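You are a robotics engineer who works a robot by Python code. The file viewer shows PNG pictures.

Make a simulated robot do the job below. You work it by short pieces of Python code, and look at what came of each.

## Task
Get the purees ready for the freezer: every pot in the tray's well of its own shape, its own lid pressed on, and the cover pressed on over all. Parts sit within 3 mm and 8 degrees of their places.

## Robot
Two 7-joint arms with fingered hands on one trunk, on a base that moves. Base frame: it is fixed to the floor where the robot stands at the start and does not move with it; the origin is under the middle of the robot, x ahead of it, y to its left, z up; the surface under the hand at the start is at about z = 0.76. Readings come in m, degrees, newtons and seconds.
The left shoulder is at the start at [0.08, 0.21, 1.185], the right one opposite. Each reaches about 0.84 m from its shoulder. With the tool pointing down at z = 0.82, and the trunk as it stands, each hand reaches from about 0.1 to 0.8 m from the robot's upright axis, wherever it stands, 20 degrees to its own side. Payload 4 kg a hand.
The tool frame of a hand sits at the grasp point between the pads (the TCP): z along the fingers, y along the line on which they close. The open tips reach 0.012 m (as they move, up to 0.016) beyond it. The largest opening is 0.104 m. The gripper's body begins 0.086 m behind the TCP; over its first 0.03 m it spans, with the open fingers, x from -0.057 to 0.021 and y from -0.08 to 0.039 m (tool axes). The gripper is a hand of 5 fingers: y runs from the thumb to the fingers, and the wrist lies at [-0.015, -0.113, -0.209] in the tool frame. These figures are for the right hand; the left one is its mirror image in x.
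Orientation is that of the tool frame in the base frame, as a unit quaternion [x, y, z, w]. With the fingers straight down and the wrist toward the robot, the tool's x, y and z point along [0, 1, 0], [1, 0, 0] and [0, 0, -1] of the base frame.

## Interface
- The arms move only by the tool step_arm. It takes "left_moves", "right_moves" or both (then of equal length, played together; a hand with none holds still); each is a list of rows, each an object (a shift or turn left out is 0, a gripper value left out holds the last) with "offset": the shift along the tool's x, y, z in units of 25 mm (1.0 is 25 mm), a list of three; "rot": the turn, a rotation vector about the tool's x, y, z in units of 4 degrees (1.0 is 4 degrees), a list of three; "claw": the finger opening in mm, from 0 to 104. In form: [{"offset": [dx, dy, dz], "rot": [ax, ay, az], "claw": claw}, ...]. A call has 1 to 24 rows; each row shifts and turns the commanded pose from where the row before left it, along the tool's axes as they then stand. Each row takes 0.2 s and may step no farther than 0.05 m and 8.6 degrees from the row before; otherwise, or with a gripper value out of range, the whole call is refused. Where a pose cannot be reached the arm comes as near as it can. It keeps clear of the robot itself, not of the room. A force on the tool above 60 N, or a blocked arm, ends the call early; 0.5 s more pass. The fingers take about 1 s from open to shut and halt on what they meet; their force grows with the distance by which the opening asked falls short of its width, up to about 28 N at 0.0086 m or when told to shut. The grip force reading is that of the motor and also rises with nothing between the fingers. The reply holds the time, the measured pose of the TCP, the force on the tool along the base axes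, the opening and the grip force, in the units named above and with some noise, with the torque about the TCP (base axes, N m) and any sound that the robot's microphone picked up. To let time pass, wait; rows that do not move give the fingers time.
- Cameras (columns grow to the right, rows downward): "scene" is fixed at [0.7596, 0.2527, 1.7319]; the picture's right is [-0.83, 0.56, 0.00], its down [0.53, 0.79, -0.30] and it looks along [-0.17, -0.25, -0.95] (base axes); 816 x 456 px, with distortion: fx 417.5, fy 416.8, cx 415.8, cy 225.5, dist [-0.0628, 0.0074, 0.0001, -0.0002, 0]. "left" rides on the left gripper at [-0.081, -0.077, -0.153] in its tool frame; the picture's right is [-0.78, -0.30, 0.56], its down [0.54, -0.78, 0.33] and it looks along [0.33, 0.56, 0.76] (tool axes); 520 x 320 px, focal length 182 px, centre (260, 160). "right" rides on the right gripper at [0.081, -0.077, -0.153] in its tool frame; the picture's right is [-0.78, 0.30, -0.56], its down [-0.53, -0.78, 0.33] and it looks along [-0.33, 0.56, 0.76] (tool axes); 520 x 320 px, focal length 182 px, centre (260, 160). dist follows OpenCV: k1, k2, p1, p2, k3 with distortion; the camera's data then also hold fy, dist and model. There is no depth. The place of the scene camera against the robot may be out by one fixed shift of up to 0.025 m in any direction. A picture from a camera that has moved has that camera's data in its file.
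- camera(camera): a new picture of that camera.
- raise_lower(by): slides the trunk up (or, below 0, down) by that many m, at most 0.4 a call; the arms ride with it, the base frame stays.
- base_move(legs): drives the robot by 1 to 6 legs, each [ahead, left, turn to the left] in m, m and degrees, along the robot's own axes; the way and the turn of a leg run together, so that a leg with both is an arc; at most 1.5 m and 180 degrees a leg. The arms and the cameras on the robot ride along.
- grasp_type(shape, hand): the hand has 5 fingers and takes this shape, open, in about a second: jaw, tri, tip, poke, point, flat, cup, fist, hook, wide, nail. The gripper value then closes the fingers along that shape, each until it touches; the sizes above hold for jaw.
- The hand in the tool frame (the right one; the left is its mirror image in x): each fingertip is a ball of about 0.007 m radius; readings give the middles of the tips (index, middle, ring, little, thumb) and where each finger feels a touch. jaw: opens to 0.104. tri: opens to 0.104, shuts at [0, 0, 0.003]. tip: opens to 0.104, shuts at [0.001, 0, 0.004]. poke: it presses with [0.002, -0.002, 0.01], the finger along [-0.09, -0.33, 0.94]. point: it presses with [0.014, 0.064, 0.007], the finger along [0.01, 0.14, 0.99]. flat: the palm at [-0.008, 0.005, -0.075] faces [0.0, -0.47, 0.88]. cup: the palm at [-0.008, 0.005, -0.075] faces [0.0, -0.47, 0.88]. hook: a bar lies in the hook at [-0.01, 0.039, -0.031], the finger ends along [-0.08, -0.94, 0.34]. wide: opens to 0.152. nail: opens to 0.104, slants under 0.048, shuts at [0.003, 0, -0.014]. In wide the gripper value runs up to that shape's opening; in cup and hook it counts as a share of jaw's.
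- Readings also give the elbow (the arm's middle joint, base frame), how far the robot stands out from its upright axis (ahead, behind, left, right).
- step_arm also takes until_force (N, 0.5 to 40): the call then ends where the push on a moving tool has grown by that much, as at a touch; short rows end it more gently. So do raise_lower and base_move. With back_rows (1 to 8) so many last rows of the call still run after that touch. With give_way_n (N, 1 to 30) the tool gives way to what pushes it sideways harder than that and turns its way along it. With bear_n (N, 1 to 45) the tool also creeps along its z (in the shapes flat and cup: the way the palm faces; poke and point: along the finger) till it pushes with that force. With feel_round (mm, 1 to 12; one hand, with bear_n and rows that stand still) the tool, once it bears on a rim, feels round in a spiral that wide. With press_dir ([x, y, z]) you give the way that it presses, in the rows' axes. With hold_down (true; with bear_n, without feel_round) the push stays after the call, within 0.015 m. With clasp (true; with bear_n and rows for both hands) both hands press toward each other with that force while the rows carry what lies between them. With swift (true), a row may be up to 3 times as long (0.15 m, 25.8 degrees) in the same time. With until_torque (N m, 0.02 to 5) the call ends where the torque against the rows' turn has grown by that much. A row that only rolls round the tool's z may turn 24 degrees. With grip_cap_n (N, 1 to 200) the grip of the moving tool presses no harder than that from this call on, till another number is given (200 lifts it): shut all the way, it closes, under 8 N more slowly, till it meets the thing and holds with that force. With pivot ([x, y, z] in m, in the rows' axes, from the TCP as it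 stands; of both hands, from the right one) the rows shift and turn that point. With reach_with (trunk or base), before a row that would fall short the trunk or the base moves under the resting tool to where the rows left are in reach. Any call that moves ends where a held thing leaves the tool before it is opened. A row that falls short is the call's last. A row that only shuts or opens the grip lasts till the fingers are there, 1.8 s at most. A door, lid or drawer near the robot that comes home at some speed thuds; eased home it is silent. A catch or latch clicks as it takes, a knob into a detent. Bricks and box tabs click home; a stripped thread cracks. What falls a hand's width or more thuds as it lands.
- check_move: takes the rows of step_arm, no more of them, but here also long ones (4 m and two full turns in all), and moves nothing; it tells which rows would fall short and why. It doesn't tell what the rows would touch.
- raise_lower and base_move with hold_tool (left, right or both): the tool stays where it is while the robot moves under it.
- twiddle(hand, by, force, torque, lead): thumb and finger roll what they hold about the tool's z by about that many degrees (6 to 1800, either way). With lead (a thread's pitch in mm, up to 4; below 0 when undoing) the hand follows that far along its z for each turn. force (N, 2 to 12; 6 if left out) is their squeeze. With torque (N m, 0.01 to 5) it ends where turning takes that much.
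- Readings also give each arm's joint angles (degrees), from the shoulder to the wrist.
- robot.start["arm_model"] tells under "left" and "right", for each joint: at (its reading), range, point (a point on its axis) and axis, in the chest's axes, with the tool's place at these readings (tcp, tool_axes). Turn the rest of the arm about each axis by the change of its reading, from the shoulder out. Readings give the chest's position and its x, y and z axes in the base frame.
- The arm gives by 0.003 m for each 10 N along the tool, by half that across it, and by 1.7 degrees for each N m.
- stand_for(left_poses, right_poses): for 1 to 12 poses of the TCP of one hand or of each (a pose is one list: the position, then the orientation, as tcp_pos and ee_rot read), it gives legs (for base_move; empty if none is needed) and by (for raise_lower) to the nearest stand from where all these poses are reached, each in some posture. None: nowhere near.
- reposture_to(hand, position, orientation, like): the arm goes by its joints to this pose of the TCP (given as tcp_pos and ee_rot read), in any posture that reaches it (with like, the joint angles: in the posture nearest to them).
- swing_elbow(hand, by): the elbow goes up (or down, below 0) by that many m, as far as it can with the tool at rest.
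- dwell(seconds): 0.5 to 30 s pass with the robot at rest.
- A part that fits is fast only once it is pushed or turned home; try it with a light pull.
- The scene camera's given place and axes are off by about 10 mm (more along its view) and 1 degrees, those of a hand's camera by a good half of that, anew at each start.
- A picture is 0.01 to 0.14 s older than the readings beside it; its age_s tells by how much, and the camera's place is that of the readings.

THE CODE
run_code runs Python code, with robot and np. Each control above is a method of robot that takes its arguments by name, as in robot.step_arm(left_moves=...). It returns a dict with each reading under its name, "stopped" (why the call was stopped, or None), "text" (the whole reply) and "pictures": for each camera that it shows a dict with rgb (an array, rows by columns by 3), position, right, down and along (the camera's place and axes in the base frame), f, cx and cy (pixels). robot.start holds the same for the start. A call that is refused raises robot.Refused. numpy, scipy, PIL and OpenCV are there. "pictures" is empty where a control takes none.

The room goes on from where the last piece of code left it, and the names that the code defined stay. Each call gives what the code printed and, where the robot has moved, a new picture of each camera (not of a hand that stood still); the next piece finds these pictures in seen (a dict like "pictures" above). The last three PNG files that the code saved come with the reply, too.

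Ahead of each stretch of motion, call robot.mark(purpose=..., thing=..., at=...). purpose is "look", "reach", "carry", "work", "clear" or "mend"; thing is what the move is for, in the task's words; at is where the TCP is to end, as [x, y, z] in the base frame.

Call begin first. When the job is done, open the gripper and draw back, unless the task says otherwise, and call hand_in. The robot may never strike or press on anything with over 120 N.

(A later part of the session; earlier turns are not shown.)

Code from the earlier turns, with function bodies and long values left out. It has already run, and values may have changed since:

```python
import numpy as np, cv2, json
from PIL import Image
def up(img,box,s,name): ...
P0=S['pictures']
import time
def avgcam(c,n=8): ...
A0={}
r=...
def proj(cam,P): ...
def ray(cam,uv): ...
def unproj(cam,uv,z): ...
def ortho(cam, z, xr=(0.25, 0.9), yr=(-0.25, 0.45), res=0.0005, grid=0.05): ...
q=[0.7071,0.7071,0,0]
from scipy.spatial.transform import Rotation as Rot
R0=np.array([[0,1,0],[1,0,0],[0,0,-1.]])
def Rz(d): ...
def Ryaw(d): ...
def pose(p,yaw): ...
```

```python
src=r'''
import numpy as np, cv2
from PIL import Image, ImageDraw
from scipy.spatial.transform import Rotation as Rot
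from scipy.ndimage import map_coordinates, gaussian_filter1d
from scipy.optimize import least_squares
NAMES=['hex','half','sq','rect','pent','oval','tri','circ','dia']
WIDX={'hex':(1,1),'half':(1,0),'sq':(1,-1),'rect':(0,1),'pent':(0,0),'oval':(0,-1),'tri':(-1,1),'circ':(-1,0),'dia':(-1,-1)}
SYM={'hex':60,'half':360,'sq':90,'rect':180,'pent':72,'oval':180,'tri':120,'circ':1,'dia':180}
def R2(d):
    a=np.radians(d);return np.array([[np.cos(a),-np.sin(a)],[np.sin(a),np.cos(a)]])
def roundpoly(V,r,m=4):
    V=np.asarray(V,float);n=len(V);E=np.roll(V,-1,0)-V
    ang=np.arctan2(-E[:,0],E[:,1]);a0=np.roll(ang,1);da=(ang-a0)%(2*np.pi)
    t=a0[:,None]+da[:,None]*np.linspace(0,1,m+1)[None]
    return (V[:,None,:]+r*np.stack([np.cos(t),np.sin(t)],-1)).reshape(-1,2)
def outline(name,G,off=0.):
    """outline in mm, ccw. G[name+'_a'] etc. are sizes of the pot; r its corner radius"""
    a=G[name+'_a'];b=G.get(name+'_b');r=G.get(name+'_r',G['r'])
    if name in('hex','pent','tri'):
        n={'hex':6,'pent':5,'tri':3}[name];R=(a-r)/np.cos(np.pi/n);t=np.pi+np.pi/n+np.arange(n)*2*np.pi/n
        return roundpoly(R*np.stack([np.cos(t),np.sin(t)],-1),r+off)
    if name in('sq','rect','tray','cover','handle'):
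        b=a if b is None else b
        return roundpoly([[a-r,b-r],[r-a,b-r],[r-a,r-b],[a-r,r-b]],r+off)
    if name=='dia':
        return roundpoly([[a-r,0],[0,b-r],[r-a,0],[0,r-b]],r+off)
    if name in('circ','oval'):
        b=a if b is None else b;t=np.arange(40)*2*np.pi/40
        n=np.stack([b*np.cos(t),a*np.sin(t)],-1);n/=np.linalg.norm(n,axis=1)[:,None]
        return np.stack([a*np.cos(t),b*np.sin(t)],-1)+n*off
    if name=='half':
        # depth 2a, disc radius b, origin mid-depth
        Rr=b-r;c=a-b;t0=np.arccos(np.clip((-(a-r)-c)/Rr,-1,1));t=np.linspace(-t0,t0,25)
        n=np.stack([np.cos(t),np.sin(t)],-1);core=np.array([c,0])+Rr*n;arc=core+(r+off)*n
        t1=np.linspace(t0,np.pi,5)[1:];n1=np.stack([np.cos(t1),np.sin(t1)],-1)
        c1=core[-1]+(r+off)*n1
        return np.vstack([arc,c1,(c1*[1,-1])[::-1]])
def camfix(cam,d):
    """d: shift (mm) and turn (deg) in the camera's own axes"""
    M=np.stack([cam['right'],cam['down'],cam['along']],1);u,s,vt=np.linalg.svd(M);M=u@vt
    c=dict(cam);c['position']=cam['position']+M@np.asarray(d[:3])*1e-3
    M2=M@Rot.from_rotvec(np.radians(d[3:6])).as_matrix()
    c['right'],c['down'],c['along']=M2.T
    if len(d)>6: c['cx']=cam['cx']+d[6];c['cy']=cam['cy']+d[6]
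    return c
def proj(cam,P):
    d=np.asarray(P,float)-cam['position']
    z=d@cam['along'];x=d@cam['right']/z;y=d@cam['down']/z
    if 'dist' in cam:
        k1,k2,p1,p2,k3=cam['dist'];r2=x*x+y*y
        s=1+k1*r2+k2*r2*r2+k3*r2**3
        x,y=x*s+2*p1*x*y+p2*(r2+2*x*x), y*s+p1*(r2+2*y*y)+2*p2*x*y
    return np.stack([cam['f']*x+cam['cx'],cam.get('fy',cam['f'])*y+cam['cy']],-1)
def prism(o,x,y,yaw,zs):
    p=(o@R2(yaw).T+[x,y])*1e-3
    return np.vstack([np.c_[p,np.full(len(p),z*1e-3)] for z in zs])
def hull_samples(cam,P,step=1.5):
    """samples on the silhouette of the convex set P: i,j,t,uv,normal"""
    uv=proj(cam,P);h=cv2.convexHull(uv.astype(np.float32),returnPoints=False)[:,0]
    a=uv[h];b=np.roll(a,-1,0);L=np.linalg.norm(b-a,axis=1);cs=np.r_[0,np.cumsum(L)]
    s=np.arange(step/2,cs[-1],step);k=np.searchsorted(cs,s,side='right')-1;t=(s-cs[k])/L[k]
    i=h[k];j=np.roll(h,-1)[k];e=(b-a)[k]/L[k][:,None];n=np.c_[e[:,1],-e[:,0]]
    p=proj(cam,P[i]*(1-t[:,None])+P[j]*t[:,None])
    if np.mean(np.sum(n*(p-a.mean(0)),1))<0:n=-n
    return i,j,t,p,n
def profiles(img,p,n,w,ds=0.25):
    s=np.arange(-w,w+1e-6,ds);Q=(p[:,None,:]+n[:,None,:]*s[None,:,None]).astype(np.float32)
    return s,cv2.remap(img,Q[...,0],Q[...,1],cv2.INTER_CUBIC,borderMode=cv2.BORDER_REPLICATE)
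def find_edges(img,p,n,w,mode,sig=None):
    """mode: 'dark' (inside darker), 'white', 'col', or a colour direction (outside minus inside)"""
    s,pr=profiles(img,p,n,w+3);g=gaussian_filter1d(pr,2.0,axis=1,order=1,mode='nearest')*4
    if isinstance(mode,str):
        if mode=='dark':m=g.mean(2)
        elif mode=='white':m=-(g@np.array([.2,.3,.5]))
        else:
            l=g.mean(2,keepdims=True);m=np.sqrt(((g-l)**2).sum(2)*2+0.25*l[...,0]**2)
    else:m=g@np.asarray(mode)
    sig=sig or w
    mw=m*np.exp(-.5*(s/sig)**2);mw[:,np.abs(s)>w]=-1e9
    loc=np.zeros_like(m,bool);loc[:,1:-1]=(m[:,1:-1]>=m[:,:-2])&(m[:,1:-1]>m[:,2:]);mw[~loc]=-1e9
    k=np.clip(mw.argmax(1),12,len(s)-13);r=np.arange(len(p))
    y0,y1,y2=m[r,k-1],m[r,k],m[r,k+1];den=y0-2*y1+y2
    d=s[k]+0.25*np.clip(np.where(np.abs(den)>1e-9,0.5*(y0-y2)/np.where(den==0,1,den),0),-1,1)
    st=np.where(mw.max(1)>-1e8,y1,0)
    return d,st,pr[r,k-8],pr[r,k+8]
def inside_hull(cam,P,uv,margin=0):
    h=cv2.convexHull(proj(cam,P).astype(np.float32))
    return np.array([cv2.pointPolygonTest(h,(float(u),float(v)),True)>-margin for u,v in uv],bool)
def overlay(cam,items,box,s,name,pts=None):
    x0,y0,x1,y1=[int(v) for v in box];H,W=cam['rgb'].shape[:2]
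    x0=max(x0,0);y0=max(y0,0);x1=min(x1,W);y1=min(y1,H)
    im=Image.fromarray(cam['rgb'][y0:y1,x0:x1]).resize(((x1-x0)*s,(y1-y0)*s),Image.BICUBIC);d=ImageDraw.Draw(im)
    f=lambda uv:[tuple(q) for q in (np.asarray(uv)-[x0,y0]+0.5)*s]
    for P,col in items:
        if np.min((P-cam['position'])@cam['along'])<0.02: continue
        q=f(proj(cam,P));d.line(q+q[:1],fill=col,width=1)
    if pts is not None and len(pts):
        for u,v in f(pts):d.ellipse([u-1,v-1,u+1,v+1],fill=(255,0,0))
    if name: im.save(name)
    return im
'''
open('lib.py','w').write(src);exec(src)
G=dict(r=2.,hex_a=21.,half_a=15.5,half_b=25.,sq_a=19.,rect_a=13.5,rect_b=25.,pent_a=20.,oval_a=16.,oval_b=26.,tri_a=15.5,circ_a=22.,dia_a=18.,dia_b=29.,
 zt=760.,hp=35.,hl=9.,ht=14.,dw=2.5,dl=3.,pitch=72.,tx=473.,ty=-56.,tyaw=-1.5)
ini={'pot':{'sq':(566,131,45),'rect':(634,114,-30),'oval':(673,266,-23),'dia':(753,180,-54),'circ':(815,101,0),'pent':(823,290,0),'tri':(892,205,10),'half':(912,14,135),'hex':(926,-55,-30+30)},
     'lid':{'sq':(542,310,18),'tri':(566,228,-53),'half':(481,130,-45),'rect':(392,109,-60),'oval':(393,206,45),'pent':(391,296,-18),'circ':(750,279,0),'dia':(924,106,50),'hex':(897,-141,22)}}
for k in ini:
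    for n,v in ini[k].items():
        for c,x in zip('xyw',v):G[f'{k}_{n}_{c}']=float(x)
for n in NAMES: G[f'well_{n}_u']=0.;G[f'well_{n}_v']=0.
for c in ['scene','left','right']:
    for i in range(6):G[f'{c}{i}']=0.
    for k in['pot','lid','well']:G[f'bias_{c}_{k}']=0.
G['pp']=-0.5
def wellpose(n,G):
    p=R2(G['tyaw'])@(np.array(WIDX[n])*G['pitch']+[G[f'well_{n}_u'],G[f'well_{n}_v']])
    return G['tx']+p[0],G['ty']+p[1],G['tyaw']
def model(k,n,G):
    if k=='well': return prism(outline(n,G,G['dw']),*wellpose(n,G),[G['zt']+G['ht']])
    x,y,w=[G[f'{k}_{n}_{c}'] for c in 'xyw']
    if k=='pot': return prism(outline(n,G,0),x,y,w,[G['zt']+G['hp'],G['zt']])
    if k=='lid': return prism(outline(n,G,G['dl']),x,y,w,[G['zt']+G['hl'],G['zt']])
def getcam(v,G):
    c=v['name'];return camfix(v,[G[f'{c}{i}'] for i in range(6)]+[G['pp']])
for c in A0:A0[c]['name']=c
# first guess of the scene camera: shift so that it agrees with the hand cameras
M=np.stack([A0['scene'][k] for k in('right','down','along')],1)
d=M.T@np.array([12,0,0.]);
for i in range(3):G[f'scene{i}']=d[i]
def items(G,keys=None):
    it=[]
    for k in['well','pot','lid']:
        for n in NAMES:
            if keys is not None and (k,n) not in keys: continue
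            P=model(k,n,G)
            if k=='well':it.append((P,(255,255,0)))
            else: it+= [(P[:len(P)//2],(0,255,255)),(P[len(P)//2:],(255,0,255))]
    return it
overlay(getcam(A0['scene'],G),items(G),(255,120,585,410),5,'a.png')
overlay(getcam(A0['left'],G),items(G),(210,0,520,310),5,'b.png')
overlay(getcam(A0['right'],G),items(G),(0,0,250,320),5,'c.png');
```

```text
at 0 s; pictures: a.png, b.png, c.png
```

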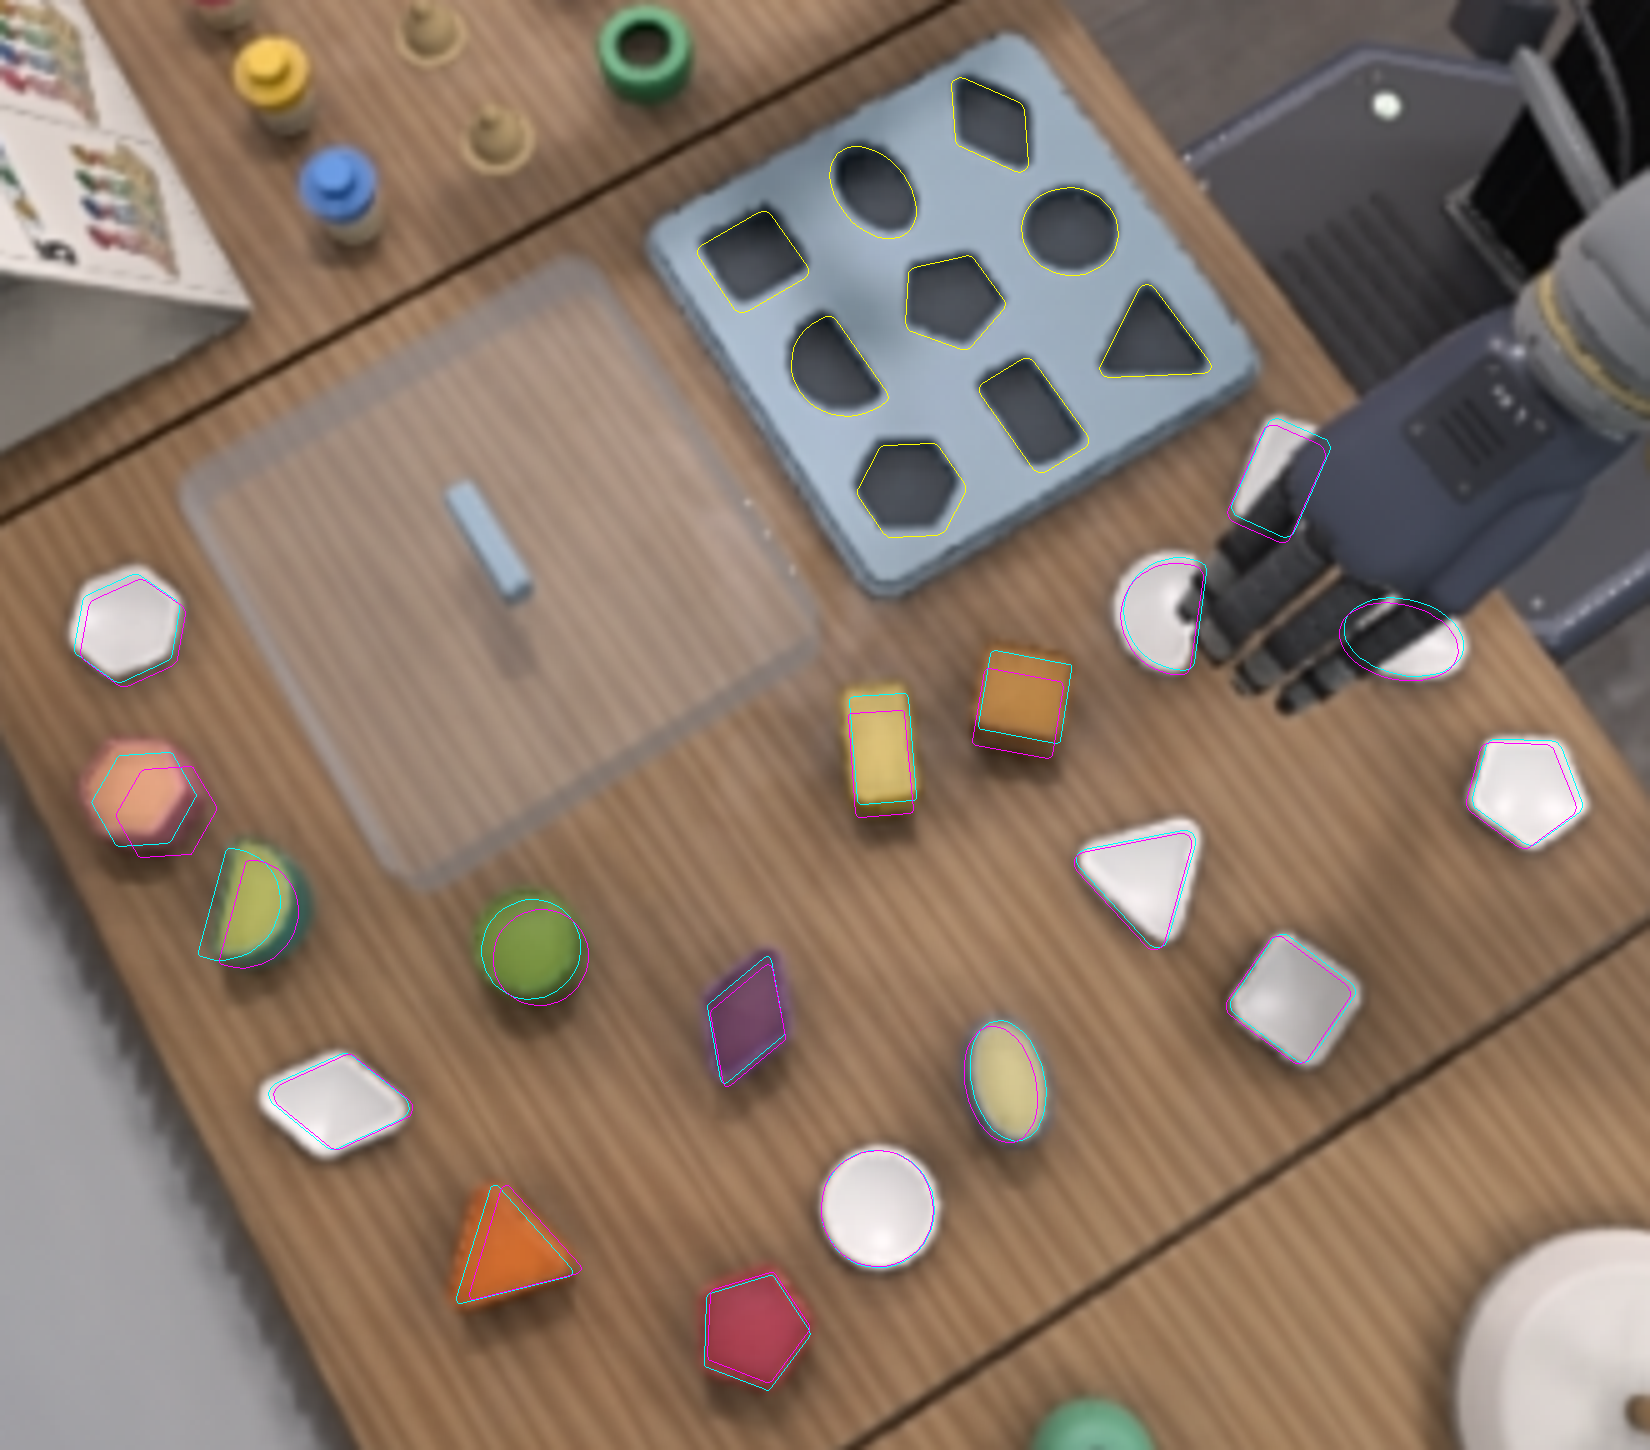

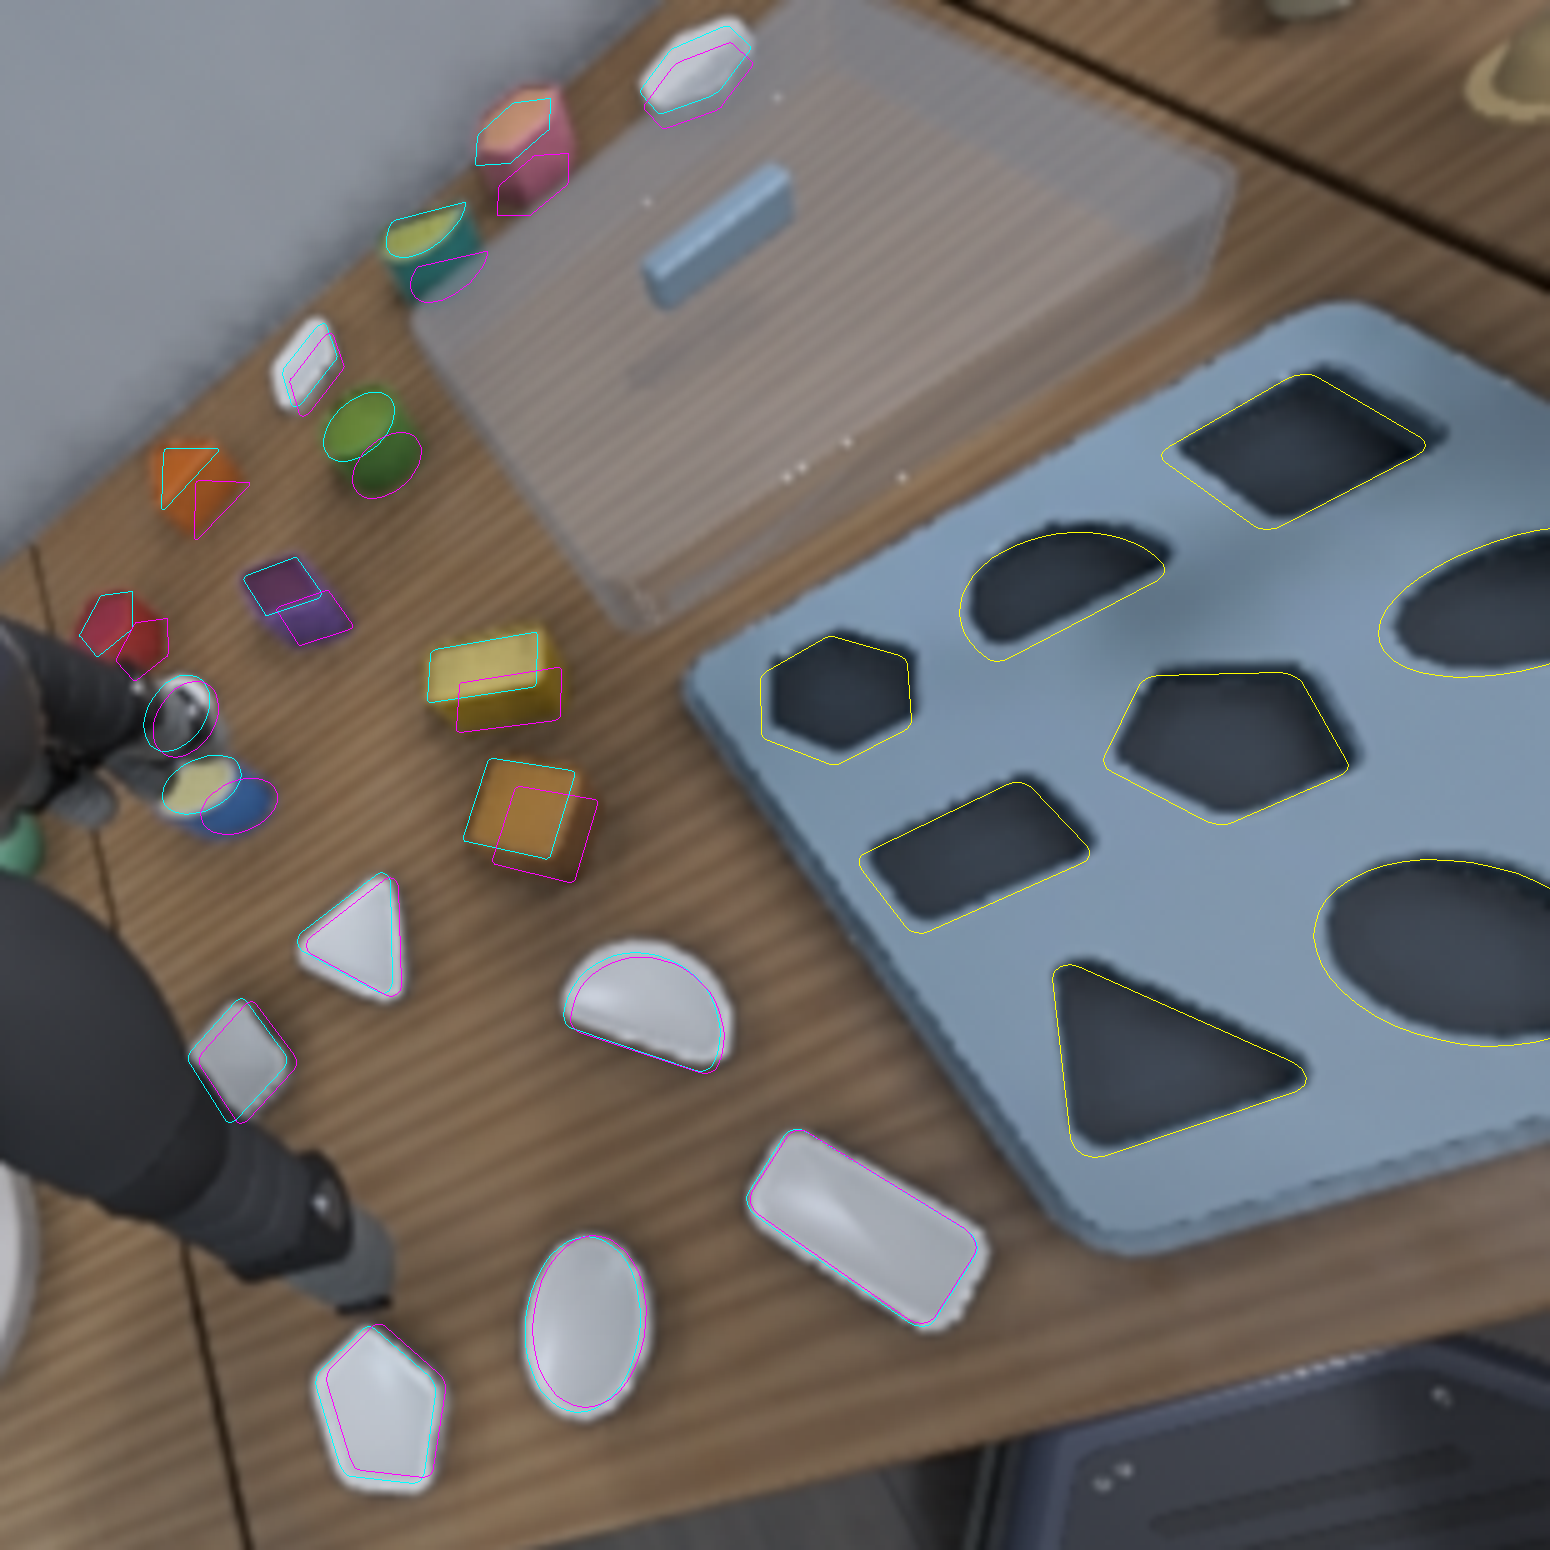

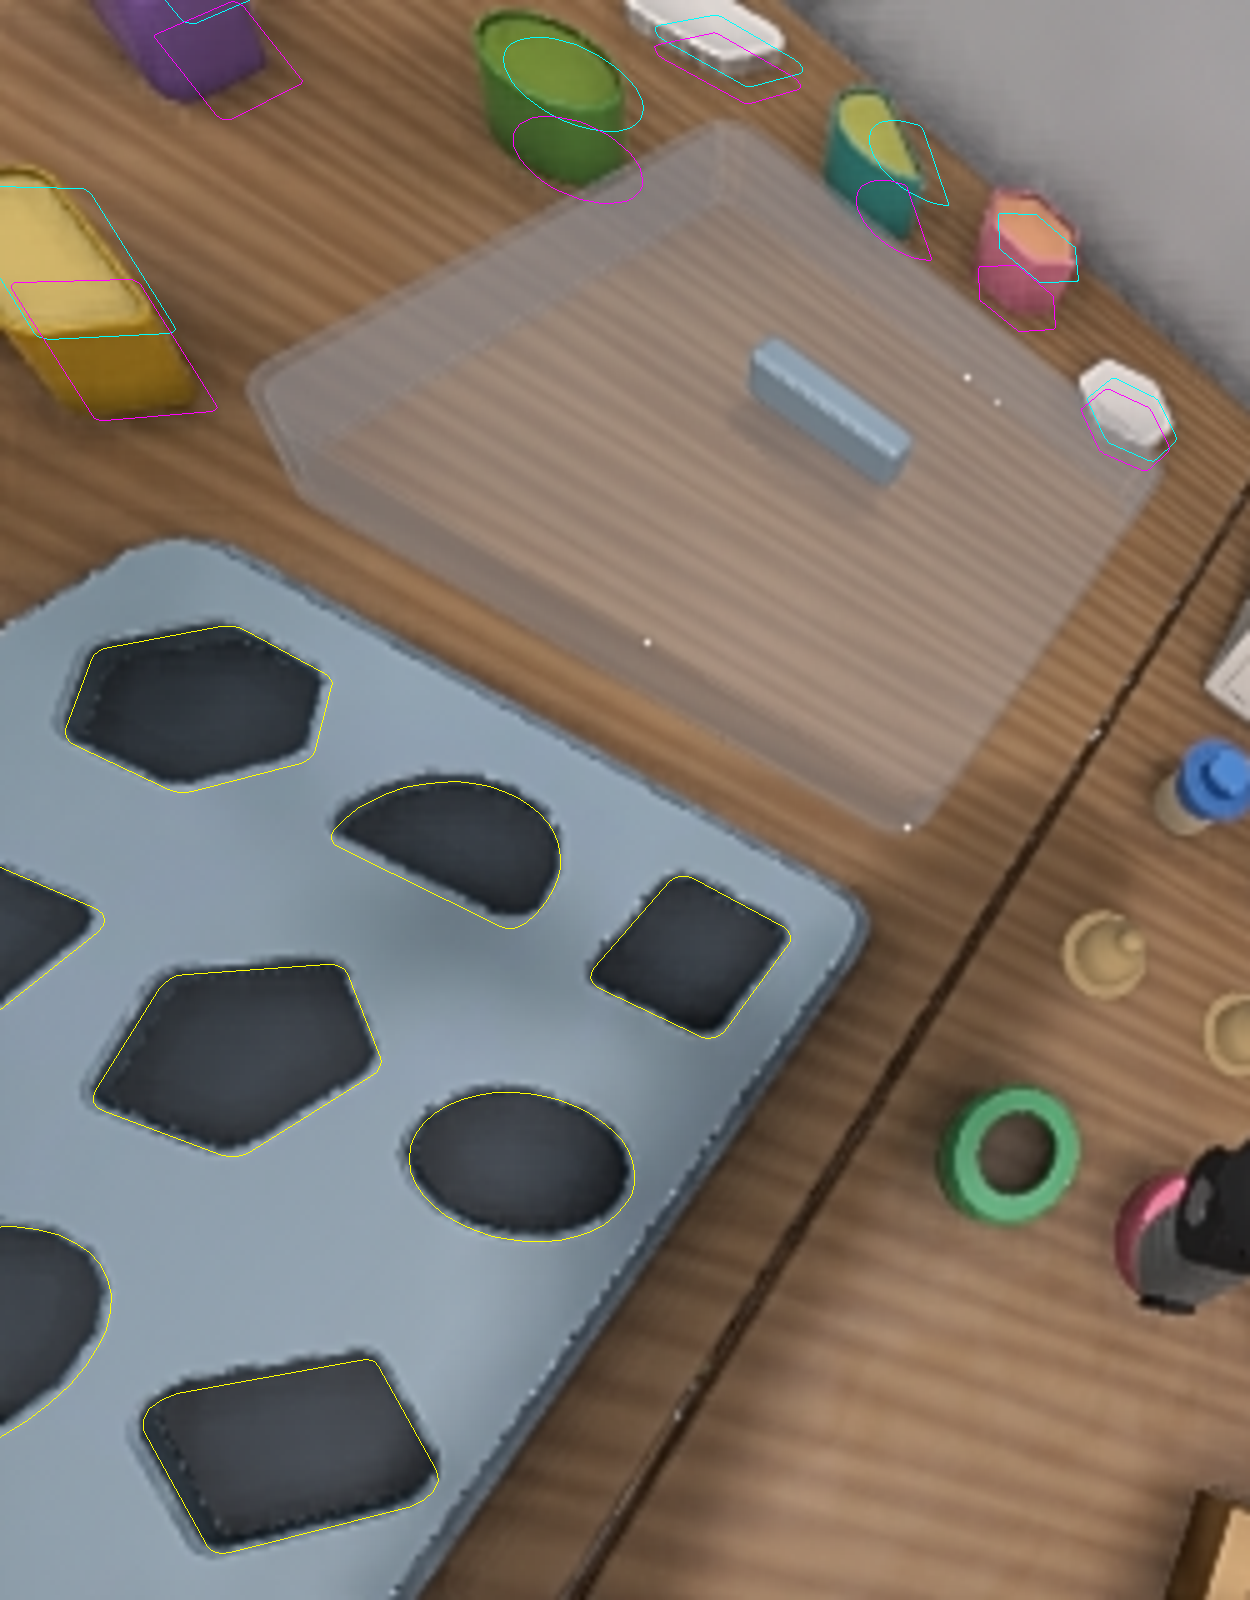

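```python
src2=r'''
class Rec(dict):
    def __init__(s,G):dict.__init__(s,G);s.used=set()
    def __getitem__(s,k):s.used.add(k);return dict.__getitem__(s,k)
    def get(s,k,d=None):
        if k in s:s.used.add(k)
        return dict.get(s,k,d)
def polymask(polys,uv,margin=2):
    m=np.zeros(len(uv),bool)
    for p in polys:
        p=np.asarray(p,np.float32)
        m|=np.array([cv2.pointPolygonTest(p,(float(u),float(v)),True)>-margin for u,v in uv],bool)
    return m
def observe(v,mf,kind,G,w,masks=(),step=1.5,minst=4,mode=None,filt=None):
    """mf(G) gives the 3D points of a convex thing"""
    cam=getcam(v,G);P=mf(G)
    if np.min((P-cam['position'])@cam['along'])<0.03:return None
    H,W=v['rgb'].shape[:2];uv=proj(cam,P)
    if not((uv[:,0]>0)&(uv[:,0]<W)&(uv[:,1]>0)&(uv[:,1]<H)).any() or np.abs(uv).max()>3000:return None
    i,j,t,p,n=hull_samples(cam,P,step)
    ok=(p[:,0]>4)&(p[:,0]<W-5)&(p[:,1]>4)&(p[:,1]<H-5)
    if ok.sum()<6:return None
    i,j,t,p,n=[a[ok] for a in(i,j,t,p,n)]
    ok=~polymask(list(v.get('mask',[]))+list(masks),p)
    if ok.sum()<6:return None
    i,j,t,p,n=[a[ok] for a in(i,j,t,p,n)]
    b=G.get(f"bias_{v['name']}_{kind}",0.)
    d,st,ci,co=find_edges(v['f32'],p+n*b,n,w,mode if mode is not None else {'well':'dark','lid':'white','pot':'col'}[kind])
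    ok=st>minst
    if kind=='well':ok&=(co.mean(1)>1.35*ci.mean(1))&(co[:,2]>co[:,0]*1.1)&(ci[:,2]>=ci[:,0])
    if kind=='lid':ok&=(ci.min(1)>0.72*ci.max(1))&(ci.mean(1)>90)
    if kind=='pot':ok&=(ci.max(1)-ci.min(1))>0.2*ci.max(1)
    if filt is not None: ok&=filt(ci,co)
    if ok.sum()<6:return None
    q=p+n*(d+b)[:,None]
    return dict(v=v,mf=mf,kind=kind,i=i[ok],j=j[ok],t=t[ok][:,None],q=q[ok],n=n[ok],st=st[ok],sig={'well':0.35,'lid':0.4,'pot':0.45}.get(kind,0.4))
def resid(o,G):
    if 'fn' in o:return o['fn'](G)
    P=o['mf'](G);p=proj(getcam(o['v'],G),P[o['i']]*(1-o['t'])+P[o['j']]*o['t'])
    return np.sum((p-o['q'])*o['n'],1)+G.get(f"bias_{o['v']['name']}_{o['kind']}",0.)
def solve(obs,G,free,prior,iters=3,c=0.5,corr=2.5):
    idx={k:i for i,k in enumerate(free)};N=len(free)
    for it in range(iters):
        H=np.eye(N)*1e-6;g=np.zeros(N)
        for o in obs:
            if 'dep' not in o:
                R=Rec(G);resid(o,R);o['dep']=list(R.used)
            r=resid(o,G);ks=[k for k in o['dep'] if k in idx]
            if not ks:continue
            J=np.empty((len(r),len(ks)))
            for a,k in enumerate(ks):
                x=G[k];G[k]=x+1e-3;J[:,a]=(resid(o,G)-r)/1e-3;G[k]=x
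            w=(1/o['sig']**2)*(np.ones(len(r)) if 'fn' in o else 1/(1+(r/c)**2)/corr**2)
            ii=[idx[k] for k in ks];H[np.ix_(ii,ii)]+=J.T@(J*w[:,None]);g[ii]+=J.T@(w*r)
        for k in free:
            if k in prior:
                m,s=prior[k];H[idx[k],idx[k]]+=1/s**2;g[idx[k]]+=(G[k]-m)/s**2
            else:H[idx[k],idx[k]]+=1/30.**2
        d=-np.linalg.solve(H,g)
        for k in free:G[k]+=d[idx[k]]
    C=np.linalg.inv(H)
    return {k:float(np.sqrt(C[idx[k],idx[k]])) for k in free}
'''
open('lib2.py','w').write(src2);exec(src2)
A0['scene']['mask']=[[(489,243),(505,214),(560,170),(600,200),(548,243),(512,266),(499,259)]]
A0['left']['mask']=[[(200,118),(232,130),(256,140),(256,153),(235,165),(245,200),(275,232),(291,250),(289,264),(275,264),(200,230)],[(292,62),(372,0),(460,35),(452,62),(338,128)]]
A0['right']['mask']=[[(48,75),(144,22),(234,92),(182,168),(58,100)]]
PR={}
for c,(s,a) in {'scene':(18,1.),'left':(5,.55),'right':(5,.55)}.items():
    for i in range(6):PR[f'{c}{i}']=(0,s if i<3 else a)
    for k in['pot','lid','well']:PR[f'bias_{c}_{k}']=(0,0.3)
for n in NAMES:
    PR[f'well_{n}_u']=(0,3 if n in('half','tri','pent') else 0.15);PR[f'well_{n}_v']=(0,0.15)
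PR['zt']=(760,3);PR['pp']=(-0.5,0.01);PR['pot_circ_w']=(0,.1);PR['lid_circ_w']=(0,.1);PR['r']=(3,1.5)
G['pot_hex_w']=-12.;G['pot_hex_y']=-53;G['pot_half_x']=908;G['pot_half_y']=18
def mk(k,n): return lambda G:model(k,n,G)
def allobs(views,w,kinds=('well','lid','pot')):
    obs=[]
    for v in views:
        for k in kinds:
            for n in NAMES:
                if (k,n) in v.get('gone',()):continue
                o=observe(v,mk(k,n),k,G,w)
                if o:o['key']=(k,n);obs.append(o)
    return obs
V=[A0['scene'],A0['left'],A0['right']]
camk=[f'{c}{i}' for c in['scene','left','right'] for i in range(6)]
t0=time.time()
for w in[5,4,3]:
    obs=allobs(V,w,('well','lid'))
    solve(obs,G,camk+['tx','ty','tyaw','ht','zt','dl','dw']+[f'lid_{n}_{c}' for n in NAMES for c in 'xyw'],PR,iters=2,c=2)
free=list(G.keys())
for w,c in[(4,2),(3,1),(2.5,.7),(2,.5),(2,.5),(1.5,.5)]:
    obs=allobs(V,w);sd=solve(obs,G,free,PR,iters=2,c=c)
print(time.time()-t0)
def show(keys=None): print(', '.join(f'{k}={G[k]:.1f}±{sd.get(k,0):.1f}' if abs(G[k])>3 else f'{k}={G[k]:.2f}±{sd.get(k,0):.2f}' for k in (keys or G)))
show()
def pts(v,obs): 
    l=[o['q'] for o in obs if o.get('v') is v]
    return np.vstack(l) if l else None
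overlay(getcam(A0['scene'],G),items(G),(255,120,585,410),5,'a.png',pts(V[0],obs))
overlay(getcam(A0['left'],G),items(G),(210,0,520,310),5,'b.png',pts(V[1],obs))
overlay(getcam(A0['right'],G),items(G),(0,0,250,320),5,'c.png',pts(V[2],obs));
```

```text
5.595405340194702
r=5.8±0.4, hex_a=21.8±0.4, half_a=16.1±0.4, half_b=26.8±0.4, sq_a=20.5±0.4, rect_a=14.6±0.3, rect_b=26.5±0.4, pent_a=21.3±0.4, oval_a=16.7±0.4, oval_b=26.8±0.4, tri_a=17.5±0.3, circ_a=22.8±0.4, dia_a=19.7±0.4, dia_b=29.9±0.5, zt=761.4±2.7, hp=30.6±0.8, hl=5.9±0.9, ht=12.5±0.8, dw=0.99±0.34, dl=3.6±0.4, pitch=71.8±0.6, tx=471.9±3.2, ty=-58.4±3.2, tyaw=-1.99±0.34, pot_sq_x=561.6±3.3, pot_sq_y=129.8±3.4, pot_sq_w=43.2±2.4, pot_rect_x=631.2±3.4, pot_rect_y=113.0±3.4, pot_rect_w=-27.2±0.9, pot_oval_x=666.2±3.9, pot_oval_y=267.6±4.1, pot_oval_w=-22.7±4.4, pot_dia_x=747.2±4.0, pot_dia_y=181.2±3.8, pot_dia_w=-56.0±1.8, pot_circ_x=813.2±4.3, pot_circ_y=101.0±3.8, pot_circ_w=0.00±0.10, pot_pent_x=817.8±4.6, pot_pent_y=294.1±4.5, pot_pent_w=5.1±3.3, pot_tri_x=891.4±4.9, pot_tri_y=209.1±4.3, pot_tri_w=15.1±1.6, pot_half_x=903.6±4.9, pot_half_y=19.7±4.0, pot_half_w=141.1±2.1, pot_hex_x=928.2±5.1, pot_hex_y=-57.2±4.1, pot_hex_w=-5.5±3.4, lid_sq_x=536.1±3.7, lid_sq_y=312.7±4.2, lid_sq_w=20.8±2.0, lid_tri_x=558.6±3.5, lid_tri_y=228.5±3.7, lid_tri_w=-48.5±1.3, lid_half_x=480.9±3.2, lid_half_y=127.1±3.3, lid_half_w=-44.1±1.6, lid_rect_x=388.7±3.3, lid_rect_y=107.8±3.3, lid_rect_w=-55.9±0.9, lid_oval_x=389.3±3.5, lid_oval_y=204.9±3.7, lid_oval_w=44.4±1.7, lid_pent_x=386.7±3.7, lid_pent_y=296.0±4.1, lid_pent_w=-17.4±2.0, lid_circ_x=744.4±4.2, lid_circ_y=283.2±4.3, lid_circ_w=-0.00±0.10, lid_dia_x=926.3±5.1, lid_dia_y=111.0±4.2, lid_dia_w=49.2±1.6, lid_hex_x=899.1±4.9, lid_hex_y=-142.3±4.2, lid_hex_w=19.3±3.5, well_hex_u=-0.00±0.13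, well_hex_v=0.04±0.13, well_half_u=1.58±0.19, well_half_v=-0.01±0.12, well_sq_u=-0.04±0.13, well_sq_v=-0.08±0.13, well_rect_u=-0.04±0.12, well_rect_v=-0.01±0.13, well_pent_u=0.06±0.15, well_pent_v=-0.01±0.10, well_oval_u=-0.00±0.12, well_oval_v=0.02±0.13, well_tri_u=-0.03±0.25, well_tri_v=0.02±0.13, well_circ_u=-0.00±0.12, well_circ_v=0.04±0.12, well_dia_u=0.08±0.13, well_dia_v=-0.01±0.13, scene0=9.2±5.2, scene1=12.8±4.8, scene2=-2.91±8.05, scene3=0.30±0.22, scene4=-1.00±0.23, scene5=-0.52±0.32, bias_scene_pot=0.02±0.15, bias_scene_lid=-0.24±0.15, bias_scene_well=0.09±0.08, left0=-0.33±3.24, left1=2.75±3.10, left2=2.91±3.16, left3=-0.19±0.20, left4=0.39±0.17, left5=-0.37±0.26, bias_left_pot=0.15±0.13, bias_left_lid=-0.20±0.18, bias_left_well=0.01±0.12, right0=2.77±3.64, right1=2.09±3.19, right2=2.12±2.95, right3=-0.69±0.22, right4=-0.10±0.19, right5=0.27±0.28, bias_right_pot=0.22±0.18, bias_right_lid=0.06±0.21, bias_right_well=0.15±0.14, pp=-0.50±0.01
at 0 s; pictures: a.png, b.png, c.png
```

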